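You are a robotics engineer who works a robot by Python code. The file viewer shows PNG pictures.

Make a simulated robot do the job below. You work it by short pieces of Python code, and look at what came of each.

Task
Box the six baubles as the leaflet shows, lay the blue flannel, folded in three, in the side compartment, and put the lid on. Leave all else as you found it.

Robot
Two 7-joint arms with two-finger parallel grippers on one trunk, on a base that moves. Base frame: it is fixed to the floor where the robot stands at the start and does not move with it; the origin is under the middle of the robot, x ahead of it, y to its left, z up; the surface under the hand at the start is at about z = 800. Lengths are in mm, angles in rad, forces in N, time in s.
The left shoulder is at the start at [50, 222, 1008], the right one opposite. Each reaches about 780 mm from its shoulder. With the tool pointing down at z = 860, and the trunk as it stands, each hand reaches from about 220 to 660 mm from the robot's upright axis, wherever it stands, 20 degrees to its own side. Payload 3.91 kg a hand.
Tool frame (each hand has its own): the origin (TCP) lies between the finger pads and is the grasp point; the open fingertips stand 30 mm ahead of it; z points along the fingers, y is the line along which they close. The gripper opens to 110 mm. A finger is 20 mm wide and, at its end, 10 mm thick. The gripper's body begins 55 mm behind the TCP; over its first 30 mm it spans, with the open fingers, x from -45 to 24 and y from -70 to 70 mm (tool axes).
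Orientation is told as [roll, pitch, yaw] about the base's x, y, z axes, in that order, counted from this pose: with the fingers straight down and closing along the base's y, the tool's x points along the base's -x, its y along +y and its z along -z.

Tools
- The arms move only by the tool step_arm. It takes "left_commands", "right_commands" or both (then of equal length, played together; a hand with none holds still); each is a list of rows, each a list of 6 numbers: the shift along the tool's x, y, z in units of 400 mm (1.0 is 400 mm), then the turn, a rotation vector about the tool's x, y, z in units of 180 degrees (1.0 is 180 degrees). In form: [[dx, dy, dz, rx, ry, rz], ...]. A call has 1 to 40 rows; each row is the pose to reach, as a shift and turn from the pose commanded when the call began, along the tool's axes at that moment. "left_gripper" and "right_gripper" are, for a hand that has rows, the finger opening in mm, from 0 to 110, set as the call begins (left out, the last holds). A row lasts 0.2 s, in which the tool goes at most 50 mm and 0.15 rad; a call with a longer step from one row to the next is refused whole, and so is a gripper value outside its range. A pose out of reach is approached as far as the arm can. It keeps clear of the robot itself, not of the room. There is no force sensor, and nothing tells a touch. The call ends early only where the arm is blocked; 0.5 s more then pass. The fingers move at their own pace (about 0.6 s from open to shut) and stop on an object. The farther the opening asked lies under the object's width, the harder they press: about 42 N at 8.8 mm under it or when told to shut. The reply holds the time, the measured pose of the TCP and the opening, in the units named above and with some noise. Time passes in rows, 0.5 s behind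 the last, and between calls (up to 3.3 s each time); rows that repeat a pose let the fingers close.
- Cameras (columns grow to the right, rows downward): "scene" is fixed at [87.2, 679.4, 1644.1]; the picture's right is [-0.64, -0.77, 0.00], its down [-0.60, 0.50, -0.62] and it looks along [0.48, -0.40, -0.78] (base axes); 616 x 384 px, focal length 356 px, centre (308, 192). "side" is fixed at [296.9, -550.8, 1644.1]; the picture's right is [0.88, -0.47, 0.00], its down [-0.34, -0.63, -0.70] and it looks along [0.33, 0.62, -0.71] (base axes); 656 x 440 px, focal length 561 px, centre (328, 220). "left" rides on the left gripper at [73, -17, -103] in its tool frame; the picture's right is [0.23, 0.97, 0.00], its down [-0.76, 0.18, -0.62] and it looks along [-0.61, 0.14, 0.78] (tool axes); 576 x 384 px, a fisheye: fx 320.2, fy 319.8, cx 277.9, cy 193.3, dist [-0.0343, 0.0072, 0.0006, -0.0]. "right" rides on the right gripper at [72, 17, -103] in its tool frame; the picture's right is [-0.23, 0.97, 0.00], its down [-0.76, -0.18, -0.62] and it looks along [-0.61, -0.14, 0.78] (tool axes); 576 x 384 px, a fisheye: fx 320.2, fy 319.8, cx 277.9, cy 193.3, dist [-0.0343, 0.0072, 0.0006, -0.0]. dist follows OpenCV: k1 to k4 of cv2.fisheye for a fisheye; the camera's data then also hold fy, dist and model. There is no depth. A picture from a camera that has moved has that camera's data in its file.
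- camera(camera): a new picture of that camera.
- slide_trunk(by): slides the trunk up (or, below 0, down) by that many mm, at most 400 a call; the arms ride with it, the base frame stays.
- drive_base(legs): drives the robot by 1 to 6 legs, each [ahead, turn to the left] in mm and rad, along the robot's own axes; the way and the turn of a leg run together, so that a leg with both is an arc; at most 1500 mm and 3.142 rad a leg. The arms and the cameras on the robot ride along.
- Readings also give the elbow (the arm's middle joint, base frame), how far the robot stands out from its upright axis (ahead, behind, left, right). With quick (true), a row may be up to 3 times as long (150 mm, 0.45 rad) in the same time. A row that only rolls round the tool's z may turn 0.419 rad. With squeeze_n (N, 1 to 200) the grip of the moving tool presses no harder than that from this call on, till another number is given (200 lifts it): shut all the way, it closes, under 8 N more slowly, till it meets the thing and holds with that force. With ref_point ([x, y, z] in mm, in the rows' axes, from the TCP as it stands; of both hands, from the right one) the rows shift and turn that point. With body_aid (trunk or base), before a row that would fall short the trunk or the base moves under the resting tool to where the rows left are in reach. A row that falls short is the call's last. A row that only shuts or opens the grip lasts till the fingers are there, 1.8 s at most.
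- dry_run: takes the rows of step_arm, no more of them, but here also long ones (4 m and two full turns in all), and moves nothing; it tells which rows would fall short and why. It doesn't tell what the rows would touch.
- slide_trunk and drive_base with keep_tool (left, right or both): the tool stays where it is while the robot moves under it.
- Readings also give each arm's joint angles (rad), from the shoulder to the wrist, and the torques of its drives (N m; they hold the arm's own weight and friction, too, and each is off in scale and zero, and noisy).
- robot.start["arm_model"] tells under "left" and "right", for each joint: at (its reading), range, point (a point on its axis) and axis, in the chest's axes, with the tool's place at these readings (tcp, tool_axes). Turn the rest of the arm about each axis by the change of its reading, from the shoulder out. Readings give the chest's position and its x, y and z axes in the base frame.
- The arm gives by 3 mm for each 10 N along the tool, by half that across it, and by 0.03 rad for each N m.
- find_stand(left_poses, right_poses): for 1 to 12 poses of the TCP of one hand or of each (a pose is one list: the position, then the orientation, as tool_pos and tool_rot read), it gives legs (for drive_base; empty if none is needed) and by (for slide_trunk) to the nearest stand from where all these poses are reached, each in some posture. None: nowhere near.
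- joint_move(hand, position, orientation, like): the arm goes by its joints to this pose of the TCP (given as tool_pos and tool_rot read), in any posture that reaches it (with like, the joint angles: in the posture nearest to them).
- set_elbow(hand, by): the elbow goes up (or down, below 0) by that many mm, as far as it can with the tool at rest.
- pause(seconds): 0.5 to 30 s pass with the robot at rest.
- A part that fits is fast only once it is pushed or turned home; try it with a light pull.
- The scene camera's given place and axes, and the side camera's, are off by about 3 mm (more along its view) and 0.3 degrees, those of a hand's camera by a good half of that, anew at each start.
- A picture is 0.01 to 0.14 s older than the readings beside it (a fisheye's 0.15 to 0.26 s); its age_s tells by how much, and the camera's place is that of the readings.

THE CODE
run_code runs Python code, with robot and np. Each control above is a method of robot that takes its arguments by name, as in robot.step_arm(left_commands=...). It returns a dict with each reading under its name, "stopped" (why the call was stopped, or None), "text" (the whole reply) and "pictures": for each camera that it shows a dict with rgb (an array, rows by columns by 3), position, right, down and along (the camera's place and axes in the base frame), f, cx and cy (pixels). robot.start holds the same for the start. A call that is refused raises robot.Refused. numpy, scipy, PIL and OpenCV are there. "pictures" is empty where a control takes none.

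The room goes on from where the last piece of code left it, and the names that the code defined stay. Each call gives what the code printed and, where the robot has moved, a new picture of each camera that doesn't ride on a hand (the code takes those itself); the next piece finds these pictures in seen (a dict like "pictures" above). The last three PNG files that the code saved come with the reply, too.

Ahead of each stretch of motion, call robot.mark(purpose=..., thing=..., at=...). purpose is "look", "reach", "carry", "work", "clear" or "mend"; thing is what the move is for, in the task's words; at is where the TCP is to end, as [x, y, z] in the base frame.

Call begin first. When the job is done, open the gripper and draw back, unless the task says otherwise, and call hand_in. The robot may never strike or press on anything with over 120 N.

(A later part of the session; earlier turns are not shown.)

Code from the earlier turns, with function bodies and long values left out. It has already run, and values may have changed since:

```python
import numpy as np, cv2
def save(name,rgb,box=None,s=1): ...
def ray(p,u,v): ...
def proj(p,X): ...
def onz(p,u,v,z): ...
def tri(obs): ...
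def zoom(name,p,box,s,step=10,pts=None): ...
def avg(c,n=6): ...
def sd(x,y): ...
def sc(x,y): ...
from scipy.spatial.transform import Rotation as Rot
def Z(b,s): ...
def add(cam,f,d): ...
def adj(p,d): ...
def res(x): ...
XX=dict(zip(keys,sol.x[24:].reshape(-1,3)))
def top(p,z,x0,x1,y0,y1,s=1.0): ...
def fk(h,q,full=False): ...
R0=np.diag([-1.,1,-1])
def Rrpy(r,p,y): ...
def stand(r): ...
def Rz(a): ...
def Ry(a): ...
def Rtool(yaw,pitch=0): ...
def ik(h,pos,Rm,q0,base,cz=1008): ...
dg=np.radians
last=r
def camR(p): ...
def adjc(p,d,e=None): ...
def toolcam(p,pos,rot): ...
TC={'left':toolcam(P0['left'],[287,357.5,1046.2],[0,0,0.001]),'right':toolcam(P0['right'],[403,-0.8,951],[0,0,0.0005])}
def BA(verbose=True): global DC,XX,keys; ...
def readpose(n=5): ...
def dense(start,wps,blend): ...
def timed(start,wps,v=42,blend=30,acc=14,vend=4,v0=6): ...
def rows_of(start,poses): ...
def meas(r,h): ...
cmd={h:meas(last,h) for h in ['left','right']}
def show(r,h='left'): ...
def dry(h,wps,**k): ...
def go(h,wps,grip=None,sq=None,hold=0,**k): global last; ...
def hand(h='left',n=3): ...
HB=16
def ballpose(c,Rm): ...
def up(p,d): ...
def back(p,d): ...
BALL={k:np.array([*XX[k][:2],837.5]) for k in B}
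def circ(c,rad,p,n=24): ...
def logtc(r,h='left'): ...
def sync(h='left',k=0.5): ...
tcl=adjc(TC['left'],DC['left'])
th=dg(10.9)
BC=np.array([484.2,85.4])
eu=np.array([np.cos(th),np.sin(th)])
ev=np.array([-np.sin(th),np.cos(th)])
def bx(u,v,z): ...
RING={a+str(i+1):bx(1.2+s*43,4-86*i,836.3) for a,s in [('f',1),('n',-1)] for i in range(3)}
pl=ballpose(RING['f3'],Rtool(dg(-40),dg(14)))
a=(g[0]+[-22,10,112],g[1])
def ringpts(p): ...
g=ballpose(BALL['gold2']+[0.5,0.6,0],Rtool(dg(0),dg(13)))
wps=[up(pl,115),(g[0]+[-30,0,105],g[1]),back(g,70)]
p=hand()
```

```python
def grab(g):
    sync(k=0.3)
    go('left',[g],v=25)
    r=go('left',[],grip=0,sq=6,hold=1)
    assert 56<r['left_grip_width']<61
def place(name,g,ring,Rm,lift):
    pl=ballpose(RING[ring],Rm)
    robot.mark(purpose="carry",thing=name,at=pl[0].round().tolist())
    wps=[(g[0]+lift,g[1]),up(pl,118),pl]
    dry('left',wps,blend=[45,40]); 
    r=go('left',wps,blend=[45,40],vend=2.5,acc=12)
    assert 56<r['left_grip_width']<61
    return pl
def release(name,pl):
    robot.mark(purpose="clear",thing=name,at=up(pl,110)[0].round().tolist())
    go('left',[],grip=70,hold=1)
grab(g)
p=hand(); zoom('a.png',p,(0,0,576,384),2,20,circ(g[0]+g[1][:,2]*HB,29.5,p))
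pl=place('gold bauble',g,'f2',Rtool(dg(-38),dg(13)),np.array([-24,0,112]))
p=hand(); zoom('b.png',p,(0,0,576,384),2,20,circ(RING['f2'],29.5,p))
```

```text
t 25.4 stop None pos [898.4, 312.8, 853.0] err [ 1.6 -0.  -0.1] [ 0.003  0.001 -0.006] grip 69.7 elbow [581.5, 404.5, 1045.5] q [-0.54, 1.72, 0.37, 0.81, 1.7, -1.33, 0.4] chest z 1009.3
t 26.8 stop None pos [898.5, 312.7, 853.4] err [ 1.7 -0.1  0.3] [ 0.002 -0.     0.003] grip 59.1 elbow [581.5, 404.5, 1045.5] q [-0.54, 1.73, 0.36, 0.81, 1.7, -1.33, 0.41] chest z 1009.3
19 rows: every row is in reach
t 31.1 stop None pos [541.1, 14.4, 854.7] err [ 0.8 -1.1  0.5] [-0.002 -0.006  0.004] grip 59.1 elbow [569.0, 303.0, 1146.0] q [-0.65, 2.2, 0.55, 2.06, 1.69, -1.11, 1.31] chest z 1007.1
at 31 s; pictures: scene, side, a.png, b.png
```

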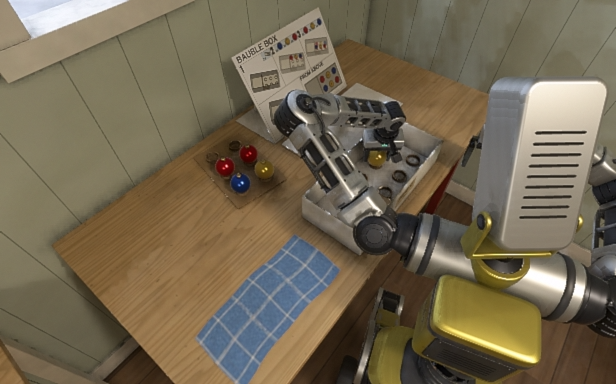

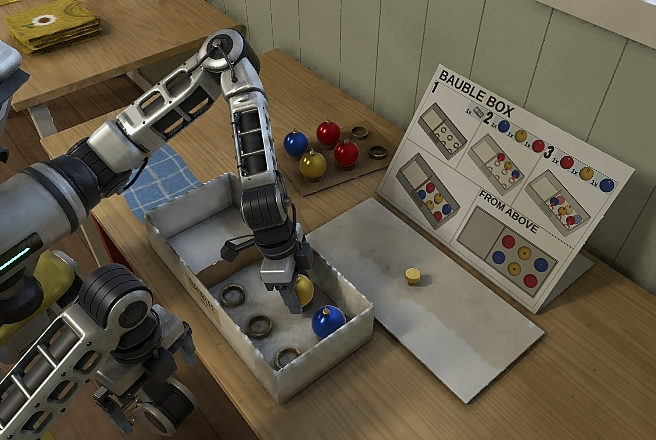

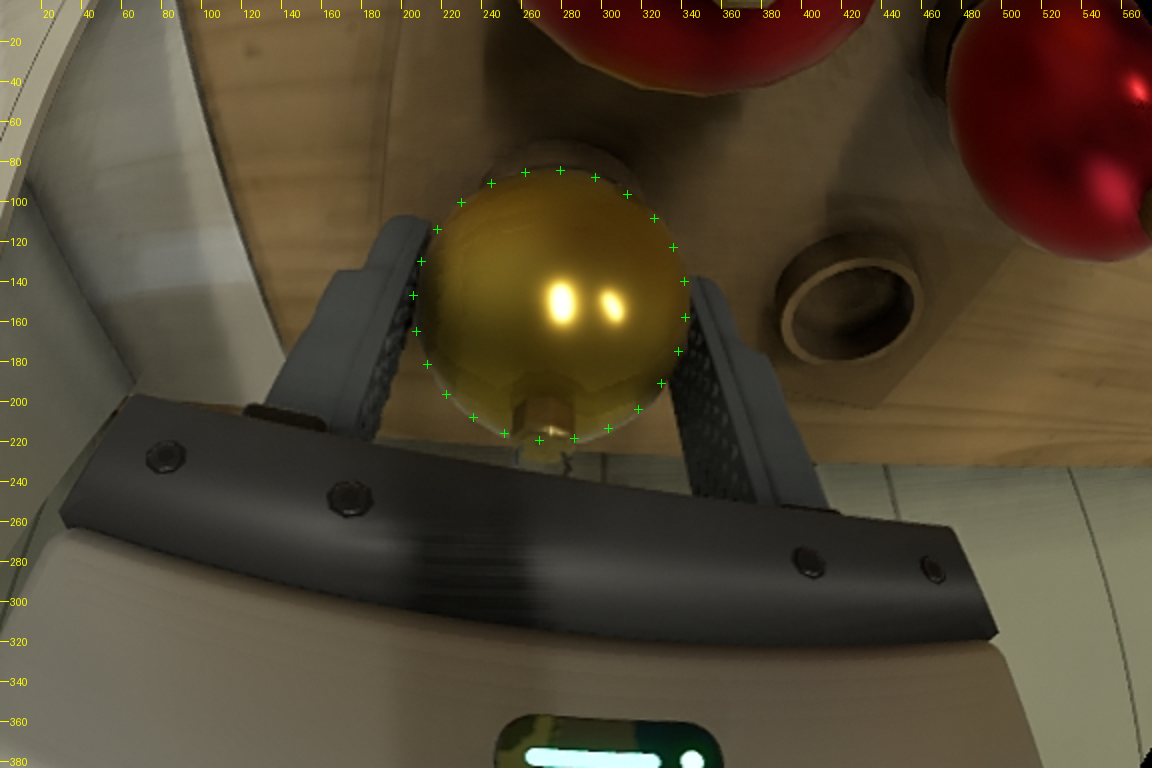

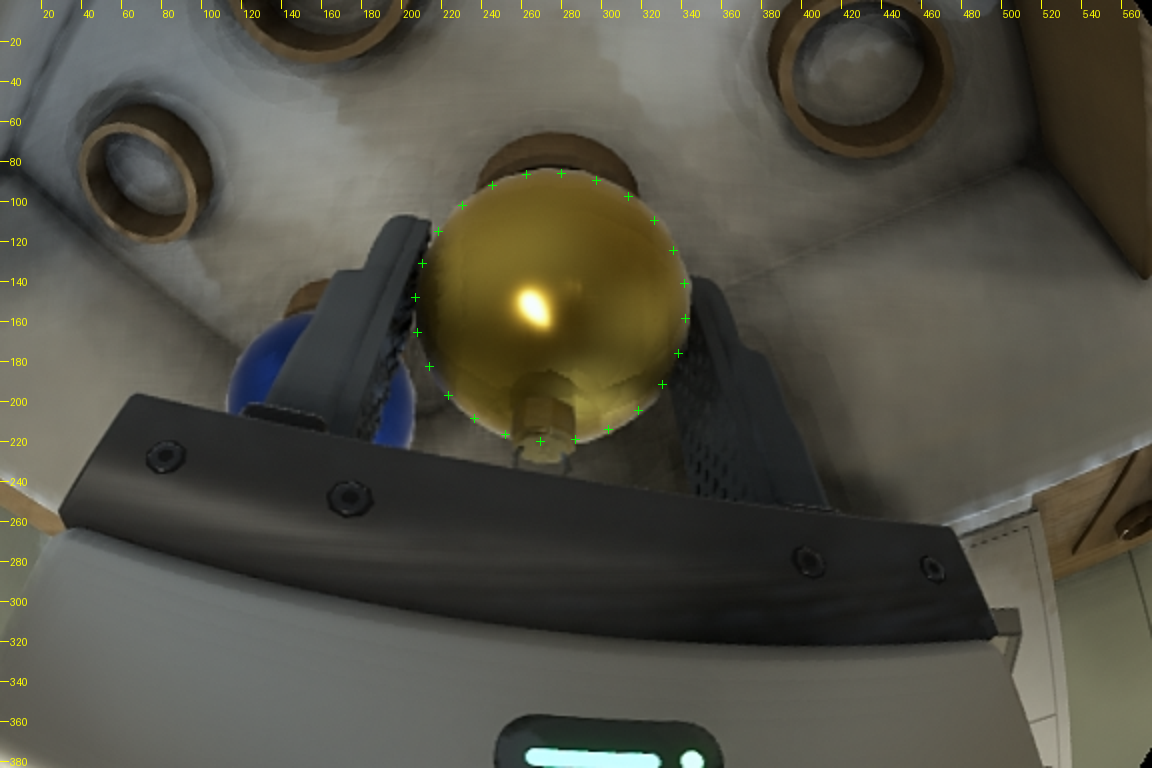

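```python
def reach(name,key,pl,Rm):
    g=ballpose(BALL[key]+[0.2,0.5,0],Rm)
    robot.mark(purpose="reach",thing=name,at=g[0].round().tolist())
    wps=[up(pl,112),up(g,100),g]
    dry('left',wps,blend=[35,40])
    go('left',wps,blend=[35,40],vend=3,acc=13)
    return g
release('gold bauble',pl)
RV=Rtool(dg(-40),0)
sync(k=0.3)
g=reach('red bauble','red2',pl,RV)
p=hand(); zoom('a.png',p,(0,0,576,384),2,20,circ(g[0]+g[1][:,2]*HB,29.5,p))
```

```text
t 31.6 stop None pos [540.9, 15.2, 853.7] err [ 0.6 -0.3 -0.5] [-0.002 -0.006  0.004] grip 69.8 elbow [569.0, 303.0, 1146.0] q [-0.65, 2.21, 0.55, 2.06, 1.69, -1.1, 1.32] chest z 1007.0
18 rows: every row is in reach
t 36.3 stop None pos [813.5, 313.0, 853.1] err [-0.5 -0.7 -0.4] [ 0.    -0.003  0.002] grip 69.8 elbow [557.0, 450.3, 1061.4] q [0.39, 1.79, -0.6, 1.16, 1.84, -1.48, -0.14] chest z 1005.9
at 36 s; pictures: scene, side, a.png
```

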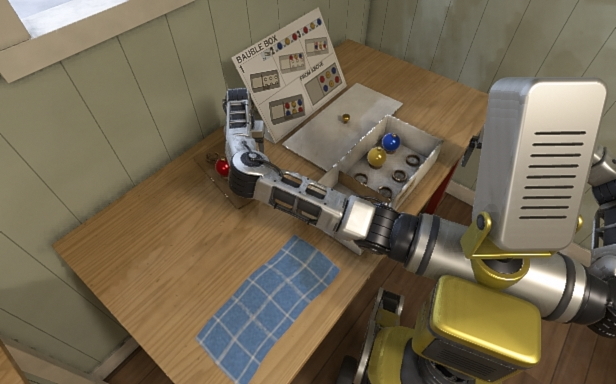

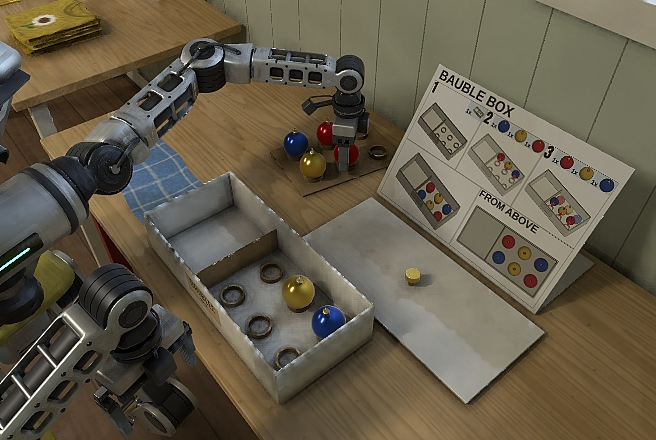

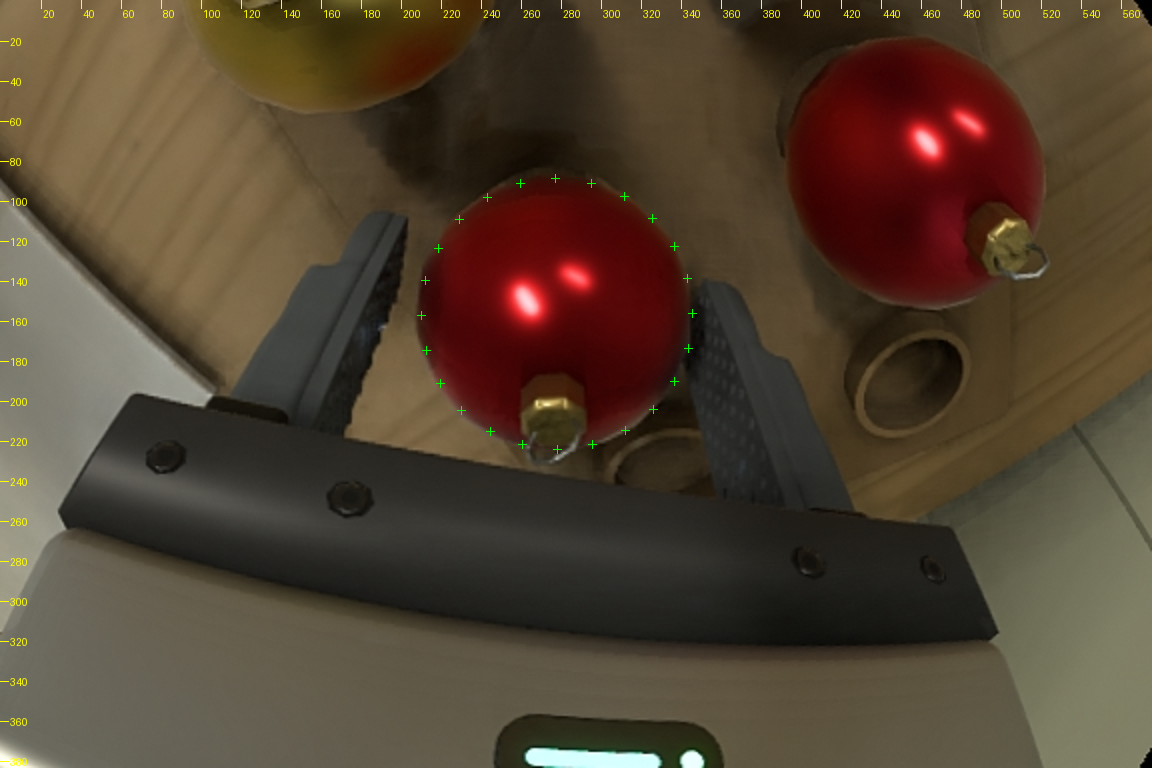

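```python
def close():
    r=go('left',[],grip=0,sq=6,hold=1); assert 56<r['left_grip_width']<61
for k in RING: RING[k][2]=838.2
close()
pl=place('red bauble',g,'f1',RV,np.array([0,0,112]))
p=hand(); zoom('a.png',p,(0,0,576,384),2,20,circ(RING['f1'],29.5,p))
```

```text
t 37.4 stop None pos [813.7, 313.1, 853.0] err [-0.3 -0.6 -0.5] [ 0.    -0.003  0.002] grip 58.8 elbow [557.0, 450.3, 1061.4] q [0.39, 1.8, -0.6, 1.16, 1.84, -1.48, -0.14] chest z 1005.9
17 rows: every row is in reach
t 41.4 stop None pos [526.3, 96.5, 854.3] err [-0.5 -1.2  0.1] [ 0.001 -0.002  0.002] grip 58.8 elbow [560.1, 363.0, 1149.6] q [-0.33, 2.11, 0.22, 2.17, 1.93, -1.17, 1.06] chest z 1008.1
at 41 s; pictures: scene, side, a.png
```

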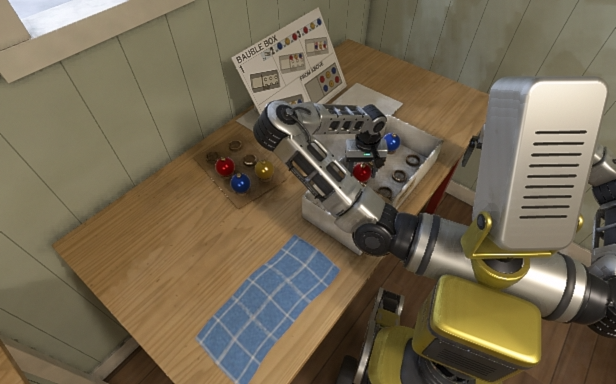

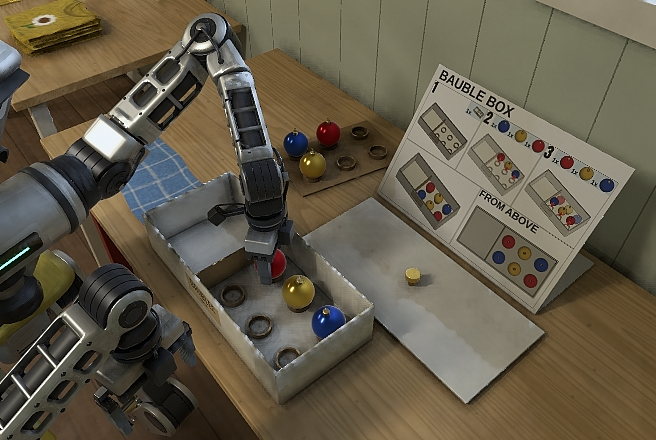

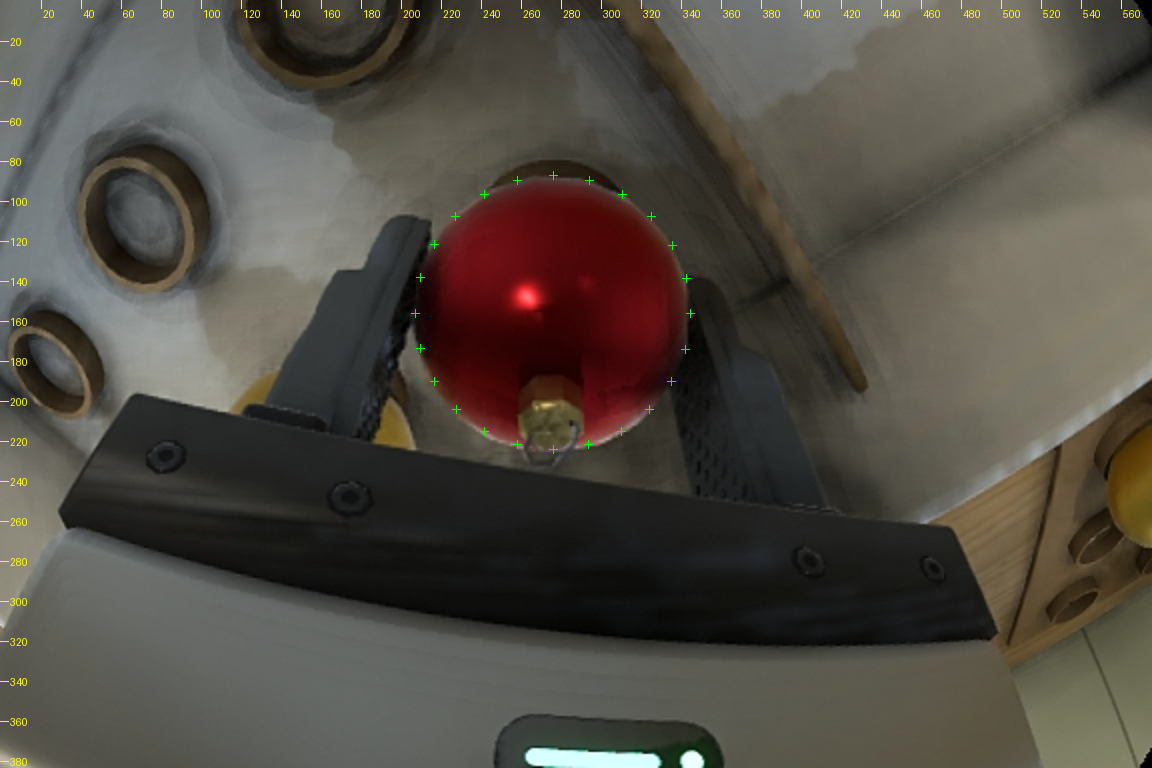

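```python
release('red bauble',pl)
sync(k=0.3)
g=reach('red bauble','red1',pl,RV)
p=hand(); zoom('a.png',p,(0,0,576,384),2,20,circ(g[0]+g[1][:,2]*HB,29.5,p))
pl2=ballpose(RING['n3'],RV); dry('left',[up(g,112),up(pl2,118),pl2],blend=[45,40])
```

```text
t 41.9 stop None pos [526.3, 96.4, 854.3] err [-0.5 -1.3  0.1] [ 0.    -0.003  0.002] grip 69.7 elbow [560.1, 363.0, 1149.6] q [-0.33, 2.11, 0.22, 2.17, 1.93, -1.17, 1.06] chest z 1008.1
18 rows: every row is in reach
t 45.9 stop None pos [816.2, 398.3, 855.4] err [ 1.7 -1.6  1.9] [-0.001 -0.    -0.001] grip 69.7 elbow [538.4, 477.9, 1066.1] q [0.77, 1.87, -1.02, 1.08, 1.87, -1.48, -0.35] chest z 1008.4
23 rows: every row is in reach
at 46 s; pictures: scene, side, a.png
```

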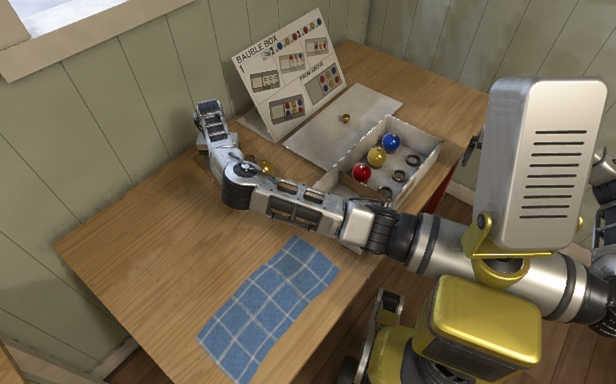

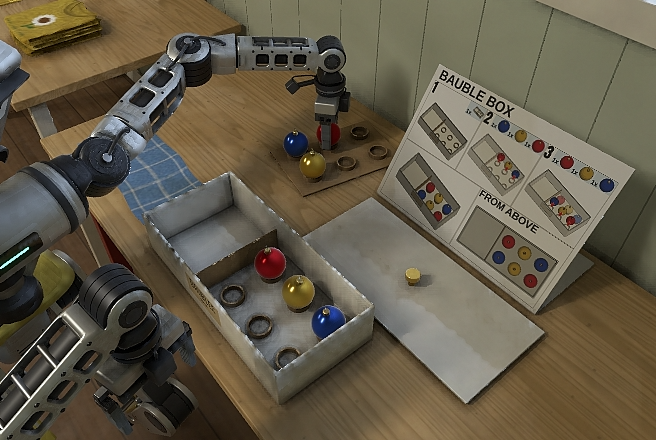

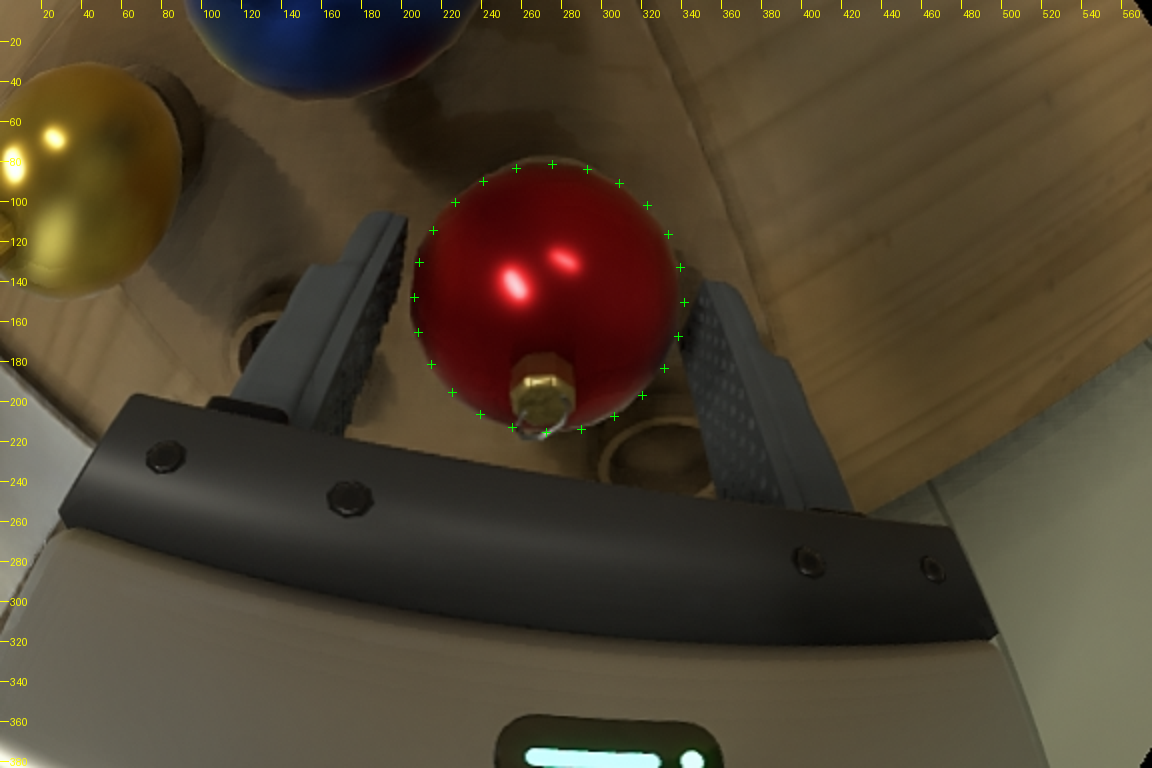

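```python
close()
def inhand(key):
    # ball centre in tool axes, from where the hand stands; the pads centre it along y
    m=meas(last,'left'); o=m[1].T@(BALL[key]-m[0]); o[1]=0; return o
off=inhand('red1'); print(off)
def place(name,g,ring,Rm,lift,off):
    pl=(RING[ring]-Rm@off,Rm)
    robot.mark(purpose="carry",thing=name,at=pl[0].round().tolist())
    wps=[(g[0]+lift,g[1]),up(pl,118),pl]
    dry('left',wps,blend=[45,40]); 
    r=go('left',wps,blend=[45,40],vend=2.5,acc=12)
    assert 56<r['left_grip_width']<61
    return pl
off=np.array([2.8,0,17.3])
pl=place('red bauble',g,'n3',RV,np.array([0,0,112]),off)
p=hand(); zoom('a.png',p,(0,0,576,384),2,20,circ(RING['n3'],29.5,p))
```

```text
t 47.1 stop None pos [816.1, 398.2, 855.6] err [ 1.6 -1.7  2.1] [-0.001 -0.    -0.001] grip 59.0 elbow [538.4, 477.9, 1066.1] q [0.77, 1.87, -1.02, 1.08, 1.87, -1.48, -0.35] chest z 1008.4
[ 2.1625968   0.         18.09801986]
23 rows: every row is in reach
t 52.0 stop None pos [475.6, -88.1, 855.7] err [-1.5  1.2  0.2] [-0.     0.001 -0.001] grip 59.0 elbow [543.6, 179.1, 1130.2] q [-1.01, 2.55, 0.88, 1.62, 2.04, -1.23, 1.18] chest z 1007.8
at 52 s; pictures: scene, side, a.png
```

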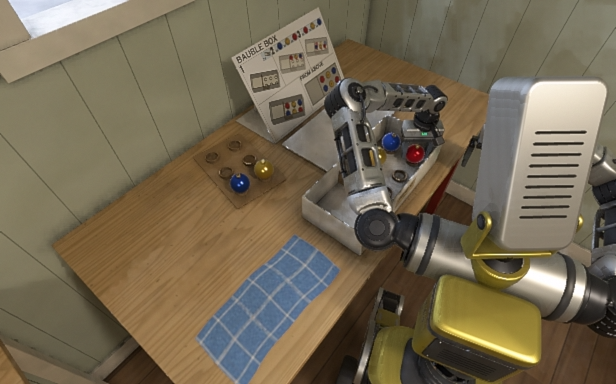

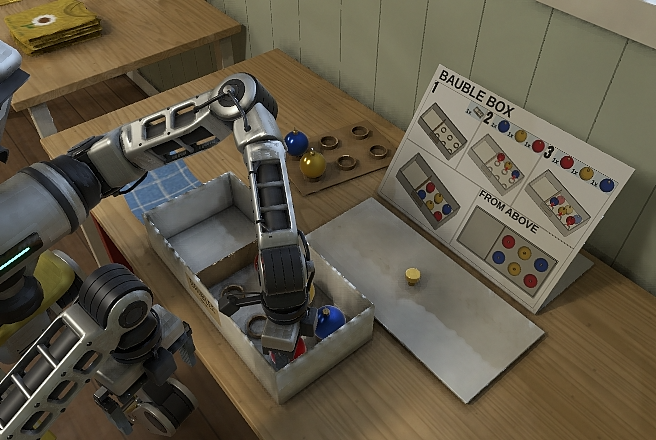

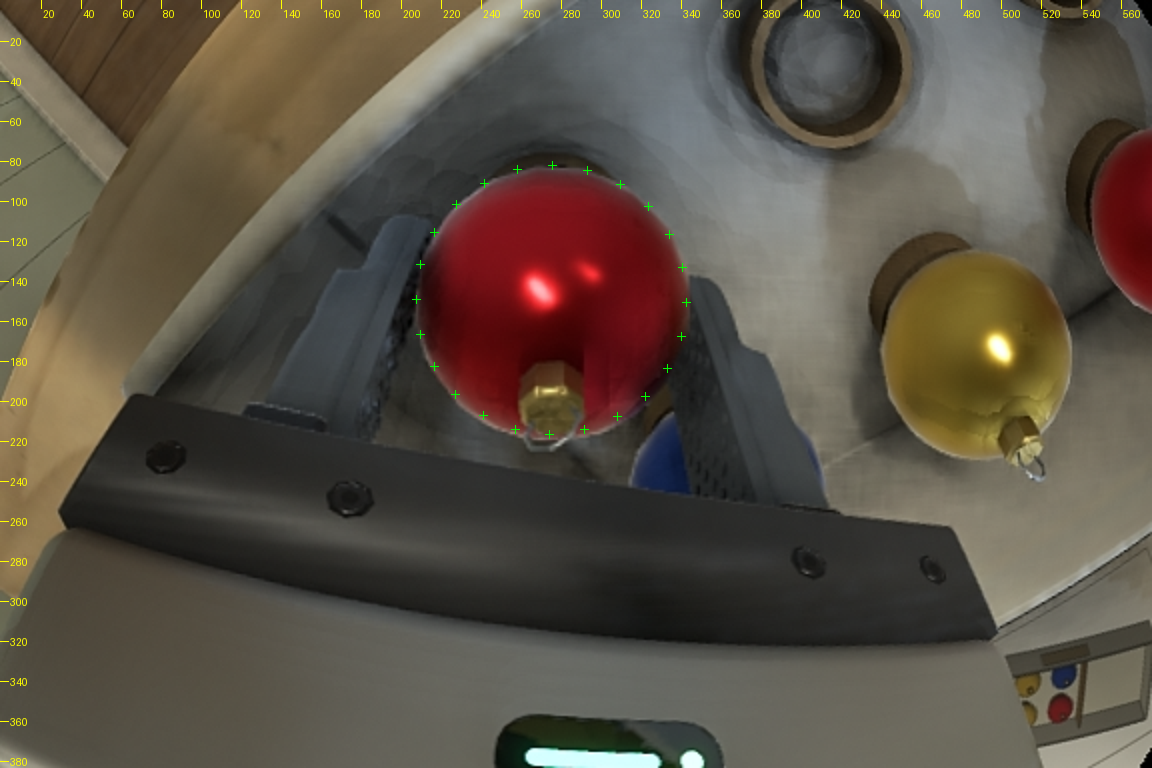

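```python
release('red bauble',pl)
g=reach('gold bauble','gold1',pl,RV)
p=hand(); zoom('a.png',p,(0,0,576,384),2,20,circ(BALL['gold1'],29.5,p))
print(inhand('gold1'))
```

```text
t 52.6 stop None pos [476.0, -88.6, 855.4] err [-1.1  0.7 -0.1] [-0.     0.001 -0.001] grip 69.8 elbow [541.7, 178.9, 1132.3] q [-1.01, 2.56, 0.88, 1.62, 2.04, -1.23, 1.18] chest z 1007.8
19 rows: left hand would fall short: row 12 (row 12: joint 6 at its end (1 is at the shoulder); short by 39.0 mm and 0.0 rad; another posture of the arm reaches the last pose; with body_aid the robot looks for a place from which the rows are in reach)
t 56.8 stop None pos [645.7, 181.0, 959.3] err [ -82.2 -132.8  105.8] [-0.     0.001 -0.001] grip 69.8 elbow [572.1, 427.8, 1016.6] q [-0.32, 1.57, 0.8, 1.82, 1.7, -2.03, 0.67] chest z 1010.4
time_s: 56.8
left_tool_pos: [645.7, 181.0, 959.3]
left_tool_rot: [-0.001, 0.001, -0.699]
left_grip_width: 69.8
left_joint angles: [-0.319, 1.569, 0.796, 1.824, 1.698, -2.03, 0.67]
left_joint torques: [4.75, 11.45, 5.52, -1.39, 0.08, -0.05, -0.01]
left_elbow: [572.1, 427.8, 1016.6]
left hand out of reach, approached as far as the arm can: row 12 (row 12: joint 6 at its end (1 is at the shoulder); short by 18.0 mm and 0.0 rad)
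right_tool_pos: [270.0, -109.6, 950.3]
right_tool_rot: [0.0, 0.002, -1.087]
right_grip_width: 110.4
right_joint angles: [1.587, 0.182, -1.152, 1.599, -1.541, 1.99, -1.716]
right_joint torques: [12.8, -0.55, 5.54, -0.29, 0.12, -0.04, 0.12]
right_elbow: [14.4, -177.5, 1021.7]
left joints allow a turn about the tool's z of: [0.0, 0.0]
trunk travel left (down, up): [-252.0, 231.0]
robot x, y, heading: [84.0, 244.7, -1.091]
stands out: [448.0, 293.0, 574.0, 322.0]
chest position: [82.3, 247.3, 1010.4]
chest axes: [[0.4655, -0.885, 0.0], [0.885, 0.4655, 0.0], [0.0, 0.0, 1.0]]
Traceback (most recent call last):
  File "code30", line 3, in <module>
    g=reach('gold bauble','gold1',pl,RV)
  File "code26", line 7, in reach
    go('left',wps,blend=[35,40],vend=3,acc=13)
    ~~^^^^^^^^^^^^^^^^^^^^^^^^^^^^^^^^^^^^^^^^
  File "code19", line 53, in go
    if r['stopped'] or 'short' in r['text']: print(r['text']); raise RuntimeError('stopped')
                                                               ^^^^^^^^^^^^^^^^^^^^^^^^^^^^^
RuntimeError: stopped
at 57 s; pictures: scene, side
```

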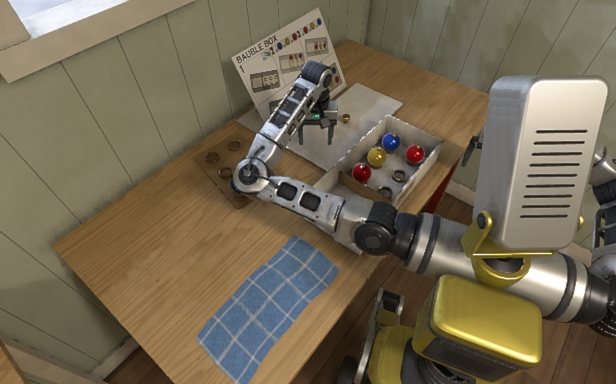

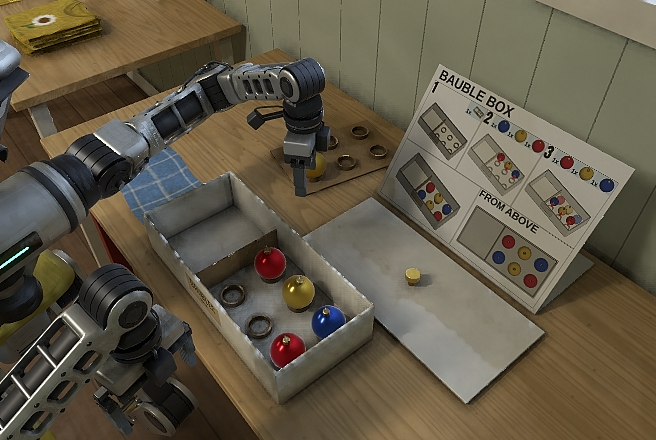

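```python
cmd['left']=meas(last,'left')
def dry(h,wps,**k):
    rows=rows_of(cmd[h],timed(cmd[h],wps,**k)); r=robot.dry_run(**{h+'_commands':rows[:40]}); print(len(rows),'rows:',r['text']); return r['text'].startswith('every row')
g=ballpose(BALL['gold1']+[0.2,0.5,0],RV)
dry('left',[up(g,75),g],blend=30)
dry('left',[up(g,90),g],blend=30)
pl2=ballpose(RING['n2'],RV)
dry('left',[up(g,75),g,up(g,100),up(pl2,108),pl2],blend=[30,0,40,40])
```

```text
9 rows: left hand would fall short: row 1, 2, 3, 4, 5, 6, 7, 8, 9 (row 1: joint 6 at its end (1 is at the shoulder); short by 12.0 mm and 0.0 rad; another posture of the arm reaches the last pose; with body_aid the robot looks for a place from which the rows are in reach)
9 rows: left hand would fall short: row 1, 2, 3, 4, 5, 6, 7, 8, 9 (row 1: joint 6 at its end (1 is at the shoulder); short by 12.0 mm and 0.0 rad; another posture of the arm reaches the last pose; with body_aid the robot looks for a place from which the rows are in reach)
23 rows: left hand would fall short: row 1, 2, 3, 4, 5, 6, 7, 8, 9, 10, 11, 12, 13 (row 1: joint 6 at its end (1 is at the shoulder); short by 13.0 mm and 0.0 rad; another posture of the arm reaches the last pose; with body_aid the robot looks for a place from which the rows are in reach)
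at 57 s; pictures: scene, side
```

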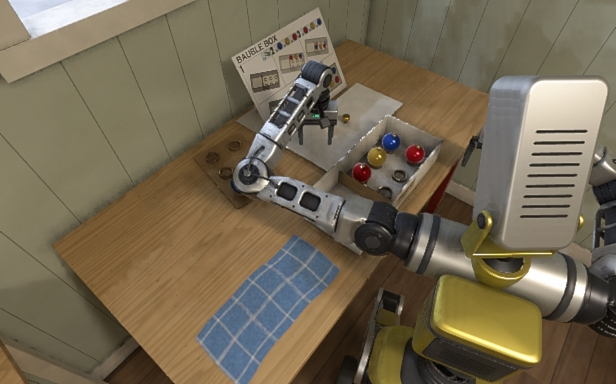

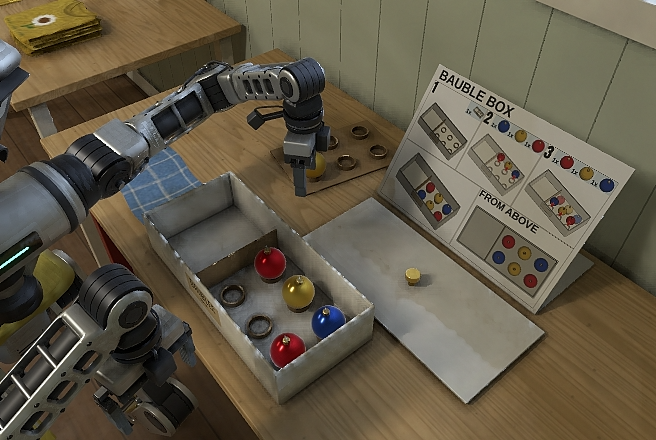

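```python
robot.mark(purpose="mend",thing="gold bauble",at=cmd['left'][0].round().tolist())
r=robot.set_elbow(hand='left',by=110); last=r; print(r['text'])
cmd['left']=meas(last,'left')
dry('left',[up(g,90),g],blend=30)
dry('left',[up(g,90),g,up(g,105),up(pl2,110),pl2],blend=[30,0,40,40])
```

```text
time_s: 57.3
left_tool_pos: [645.8, 181.0, 959.3]
left_tool_rot: [-0.001, 0.001, -0.699]
left_grip_width: 69.8
left_joint angles: [-0.319, 1.569, 0.796, 1.824, 1.698, -2.03, 0.67]
left_joint torques: [5.45, 10.87, 5.41, -1.4, 0.1, 0.0, -0.06]
left_elbow: [574.0, 427.9, 1019.6]
left hand out of reach, approached as far as the arm can: row 1
right_tool_pos: [270.1, -109.5, 950.4]
right_tool_rot: [0.0, 0.002, -1.085]
right_grip_width: 110.4
right_joint angles: [1.587, 0.182, -1.152, 1.599, -1.541, 1.99, -1.716]
right_joint torques: [12.36, -0.78, 5.07, 0.14, 0.05, -0.13, 0.1]
right_elbow: [14.8, -179.0, 1023.4]
trunk travel left (down, up): [-252.0, 231.0]
robot x, y, heading: [84.0, 244.7, -1.091]
stands out: [448.0, 293.0, 574.0, 321.0]
chest position: [82.3, 247.3, 1010.4]
chest axes: [[0.4655, -0.885, 0.0], [0.885, 0.4655, 0.0], [0.0, 0.0, 1.0]]
9 rows: left hand would fall short: row 1, 2, 3, 4, 5, 6, 7, 8, 9 (row 1: joint 6 at its end (1 is at the shoulder); short by 12.0 mm and 0.0 rad; another posture of the arm reaches the last pose; with body_aid the robot looks for a place from which the rows are in reach)
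24 rows: left hand would fall short: row 1, 2, 3, 4, 5, 6, 7, 8, 9, 10, 11, 12, 13, 14 (row 1: joint 6 at its end (1 is at the shoulder); short by 12.0 mm and 0.0 rad; another posture of the arm reaches the last pose; with body_aid the robot looks for a place from which the rows are in reach)
at 57 s; pictures: scene, side
```

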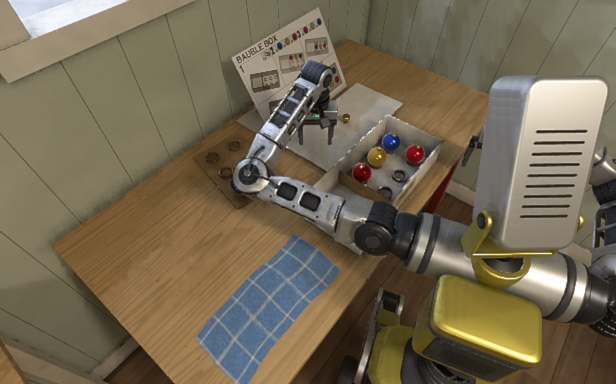

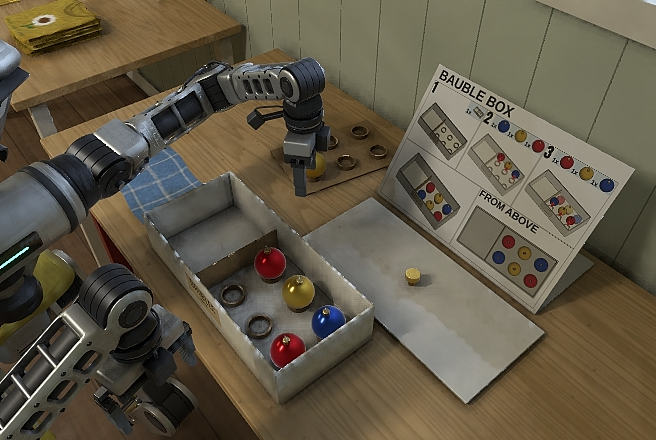

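```python
def basepose(): 
    c=last['chest position']; A=last['chest axes']; return (c[0],c[1],np.arctan2(A[0][1],A[0][0])),c[2]
bp,cz=basepose()
def fkw(h,q):
    p,Rm,pts=fk(h,q,True); Bm=Rz(bp[2]); o=np.array([bp[0],bp[1],cz]); return Bm@p+o,Bm@Rm,pts@Bm.T+o
q0=np.array(last['left_joint angles']); print(fkw('left',q0)[0].round(1))
tgt=up(g,100)
for seed in [[0.1,2.05,0,1.5,1.9,-1.5,0.1],[0.0,2.15,0.1,1.5,2.0,-1.45,0.1]]:
    q1,e,el=ik('left',tgt[0],tgt[1],np.array(seed),bp,cz); print(q1.round(2),e,el.round())
    print([fkw('left',q0+(q1-q0)*t)[0].round().tolist() for t in np.linspace(0,1,6)])
print(Rot.from_matrix(tgt[1]@R0.T).as_euler('xyz'))
```

```text
[644.8 181.6 959.5]
[ 0.52  2.18 -0.71  1.55  2.1  -1.49 -0.02] 0.02640135097816328 [ 494.  482. 1158.]
[[645.0, 182.0, 959.0], [647.0, 167.0, 953.0], [660.0, 172.0, 949.0], [681.0, 198.0, 948.0], [706.0, 246.0, 951.0], [728.0, 314.0, 954.0]]
[ 0.45  2.23 -0.72  1.55  2.16 -1.44 -0.05] 0.02756276685366704 [ 490.  474. 1171.]
[[645.0, 182.0, 959.0], [646.0, 165.0, 951.0], [657.0, 170.0, 945.0], [678.0, 196.0, 943.0], [704.0, 244.0, 947.0], [728.0, 314.0, 954.0]]
[ 0.         0.        -0.6981317]
at 57 s; pictures: none, as the robot has not moved
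```

```python
q1,e,el=ik('left',tgt[0],tgt[1],np.array([0.1,2.05,0,1.5,1.9,-1.5,0.1]),bp,cz)
robot.mark(purpose="reach",thing="gold bauble",at=g[0].round().tolist())
r=robot.joint_move(hand='left',position=tgt[0].tolist(),orientation=[0,0,float(dg(-40))],like=q1.tolist()); last=r
cmd['left']=tgt; show(r); print(r['text'])
p=hand(); zoom('a.png',p,(0,0,576,384),2,20,np.vstack([circ(BALL[k],29.5,p) for k in ['gold1','blue1']]))
dry('left',[g,up(g,105),up(pl2,110),pl2],blend=[0,40,40])
```

```text
t 60.4 stop None pos [729.8, 313.1, 953.6] err [ 1.9 -0.7  0.1] [ 0.    -0.001  0.003] grip 69.8 elbow [494.2, 486.6, 1149.0] q [0.56, 2.16, -0.72, 1.56, 2.06, -1.52, 0.0] chest z 1010.5
time_s: 60.4
left_tool_pos: [729.8, 313.1, 953.6]
left_tool_rot: [0.001, -0.001, -0.695]
left_grip_width: 69.8
left_joint angles: [0.562, 2.159, -0.716, 1.557, 2.063, -1.517, 0.005]
left_joint torques: [2.05, 11.74, 5.29, -3.16, 0.14, 0.09, -0.05]
left_elbow: [494.2, 486.6, 1149.0]
right_tool_pos: [270.0, -109.6, 950.3]
right_tool_rot: [0.0, 0.002, -1.087]
right_grip_width: 110.4
right_joint angles: [1.583, 0.183, -1.154, 1.6, -1.543, 1.988, -1.716]
right_joint torques: [12.35, -0.44, 5.21, -0.27, 0.08, -0.12, 0.09]
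right_elbow: [15.0, -178.7, 1022.6]
trunk travel left (down, up): [-252.0, 231.0]
robot x, y, heading: [84.0, 244.7, -1.091]
stands out: [448.0, 293.0, 663.0, 322.0]
chest position: [83.1, 247.3, 1010.5]
chest axes: [[0.4655, -0.885, -0.0001], [0.885, 0.4655, 0.0], [0.0, 0.0, 1.0]]
20 rows: every row is in reach
at 60 s; pictures: scene, side, a.png
```

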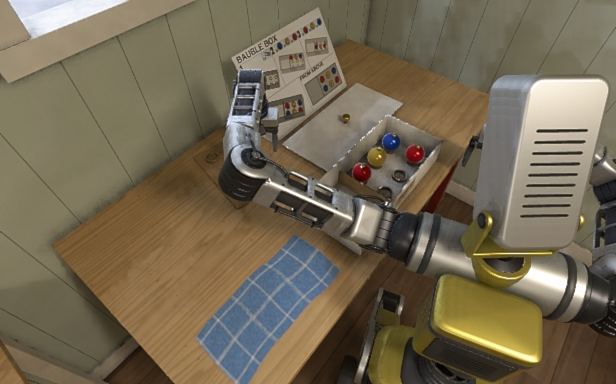

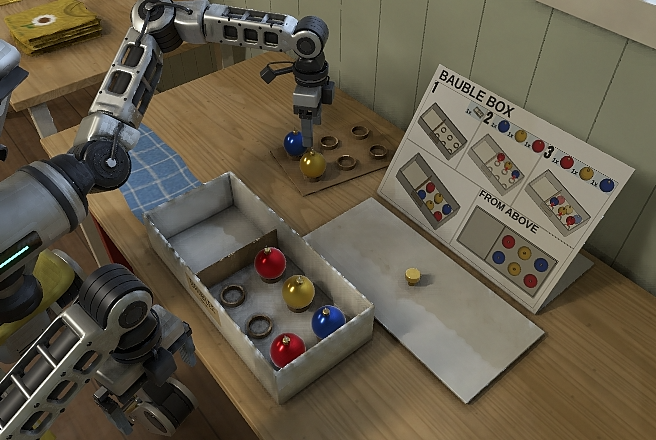

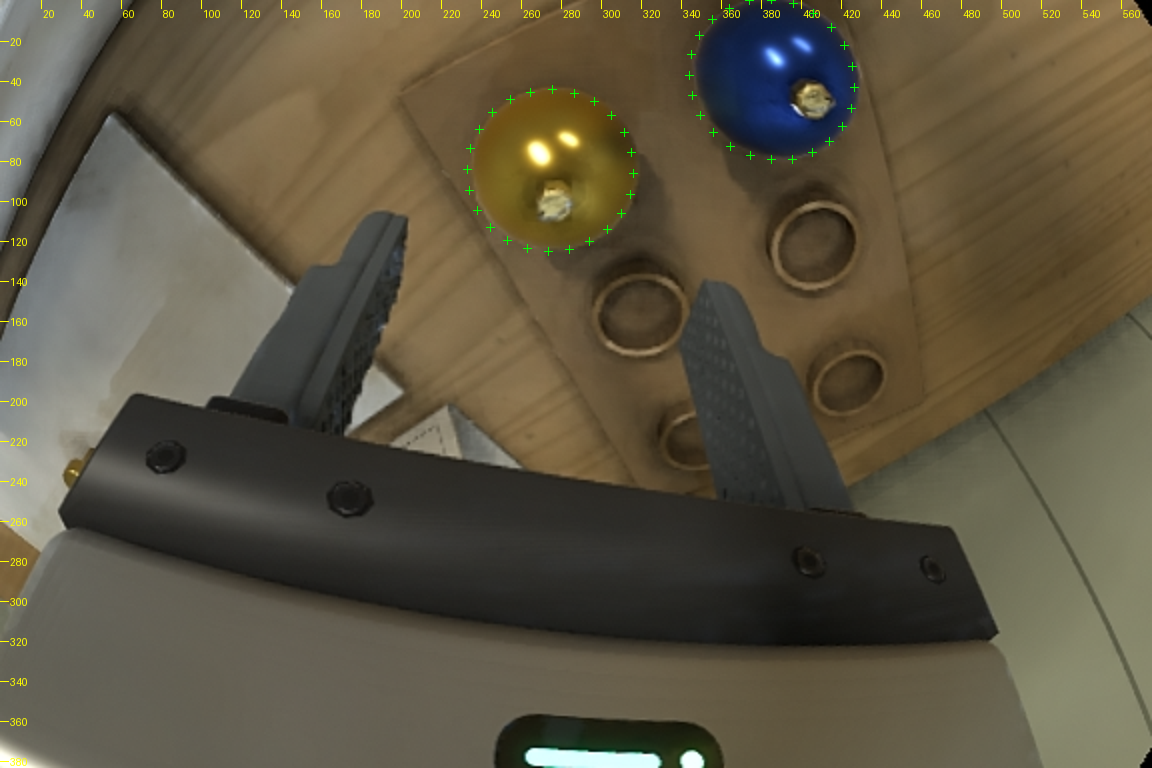

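```python
_go=go
def go(h,wps,grip=None,sq=None,hold=0,**k):
    if wps: assert dry(h,wps,**k),'dry run failed'
    return _go(h,wps,grip,sq,hold,**k)
g2=ballpose(BALL['blue1']+[0.2,0.5,0],RV)
ok=dry('left',[g,up(g,105),up(pl2,110),pl2,up(pl2,105),up(g2,95),g2],blend=[0,40,40,0,35,40])
assert ok
sync(k=0.5)
go('left',[g],v=28); close()
off=inhand('gold1'); print(off)
off=(off+np.array([0,0,HB]))/2
def place(name,g,ring,Rm,lift,off):
    pl=(RING[ring]-Rm@off,Rm)
    robot.mark(purpose="carry",thing=name,at=pl[0].round().tolist())
    wps=[(g[0]+lift,g[1]),up(pl,114),pl]
    r=go('left',wps,blend=[45,38],vend=2.5,acc=12)
    assert 56<r['left_grip_width']<61
    return pl
pl=place('gold bauble',g,'n2',RV,np.array([0,0,108]),off)
p=hand(); zoom('a.png',p,(0,0,576,384),2,20,circ(RING['n2'],29.5,p))
```

```text
36 rows: every row is in reach
6 rows: every row is in reach
t 61.9 stop None pos [728.7, 313.8, 853.2] err [ 0.8  0.  -0.3] [ 0.    -0.001  0.003] grip 69.8 elbow [513.8, 486.3, 1124.2] q [0.6, 2.07, -0.96, 1.65, 1.97, -1.26, 0.05] chest z 1010.5
t 63.1 stop None pos [728.7, 314.0, 853.5] err [0.8 0.2 0. ] [-0.001 -0.    -0.007] grip 58.8 elbow [509.3, 488.8, 1123.7] q [0.61, 2.07, -0.96, 1.65, 1.97, -1.26, 0.04] chest z 1010.5
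[ 0.31100565  0.         16.00091569]
19 rows: every row is in reach
t 67.3 stop None pos [458.6, -2.6, 854.7] err [-0.2  0.5  0.5] [-0.001 -0.001 -0.005] grip 58.8 elbow [546.4, 241.1, 1166.9] q [-0.76, 2.42, 0.67, 2.01, 2.02, -1.1, 1.3] chest z 1009.6
at 67 s; pictures: scene, side, a.png
```

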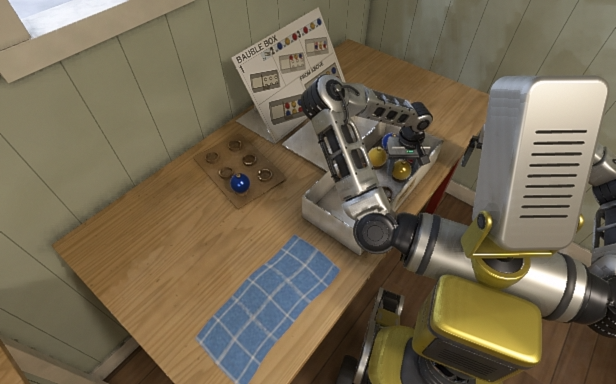

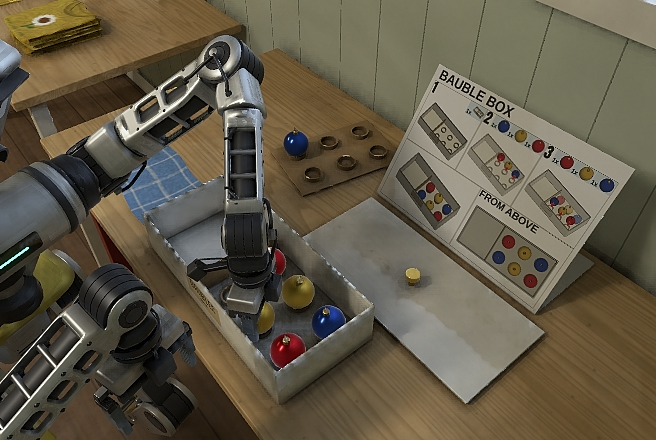

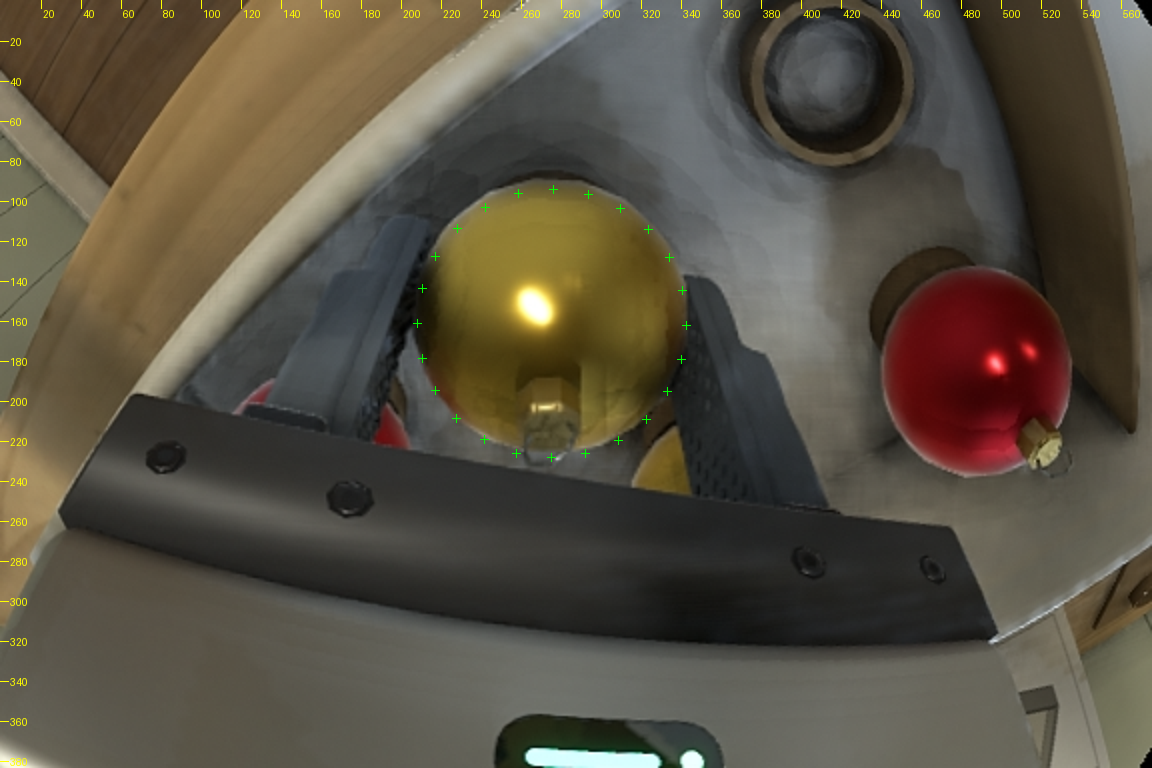

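```python
release('gold bauble',pl)
g=g2; pl2=ballpose(RING['n1'],RV)
assert dry('left',[up(pl,105),up(g,95),g,up(g,105),up(pl2,114),pl2],blend=[35,40,0,45,38])
robot.mark(purpose="reach",thing="blue bauble",at=g[0].round().tolist())
go('left',[up(pl,105),up(g,95),g],blend=[35,40],vend=3,acc=13)
p=hand(); zoom('a.png',p,(0,0,576,384),2,20,circ(BALL['blue1'],29.5,p))
print(inhand('blue1'))
dry('left',[up(g,108),up(pl2,114),pl2,up(pl2,105)],blend=[45,38,0])
```

```text
t 67.8 stop None pos [458.5, -2.5, 854.5] err [-0.3  0.6  0.3] [-0.001 -0.001 -0.007] grip 69.8 elbow [546.4, 241.1, 1166.9] q [-0.76, 2.42, 0.67, 2.01, 2.02, -1.1, 1.3] chest z 1009.5
34 rows: every row is in reach
20 rows: every row is in reach
t 73.0 stop None pos [727.2, 400.2, 853.3] err [-0.7  0.1 -0.2] [-0.001 -0.001 -0.007] grip 69.8 elbow [477.2, 537.1, 1089.7] q [1.04, 2.15, -1.29, 1.61, 1.85, -1.39, -0.14] chest z 1010.5
[-0.74987959  0.         15.80075778]
21 rows: every row is in reach
at 73 s; pictures: scene, side, a.png
```

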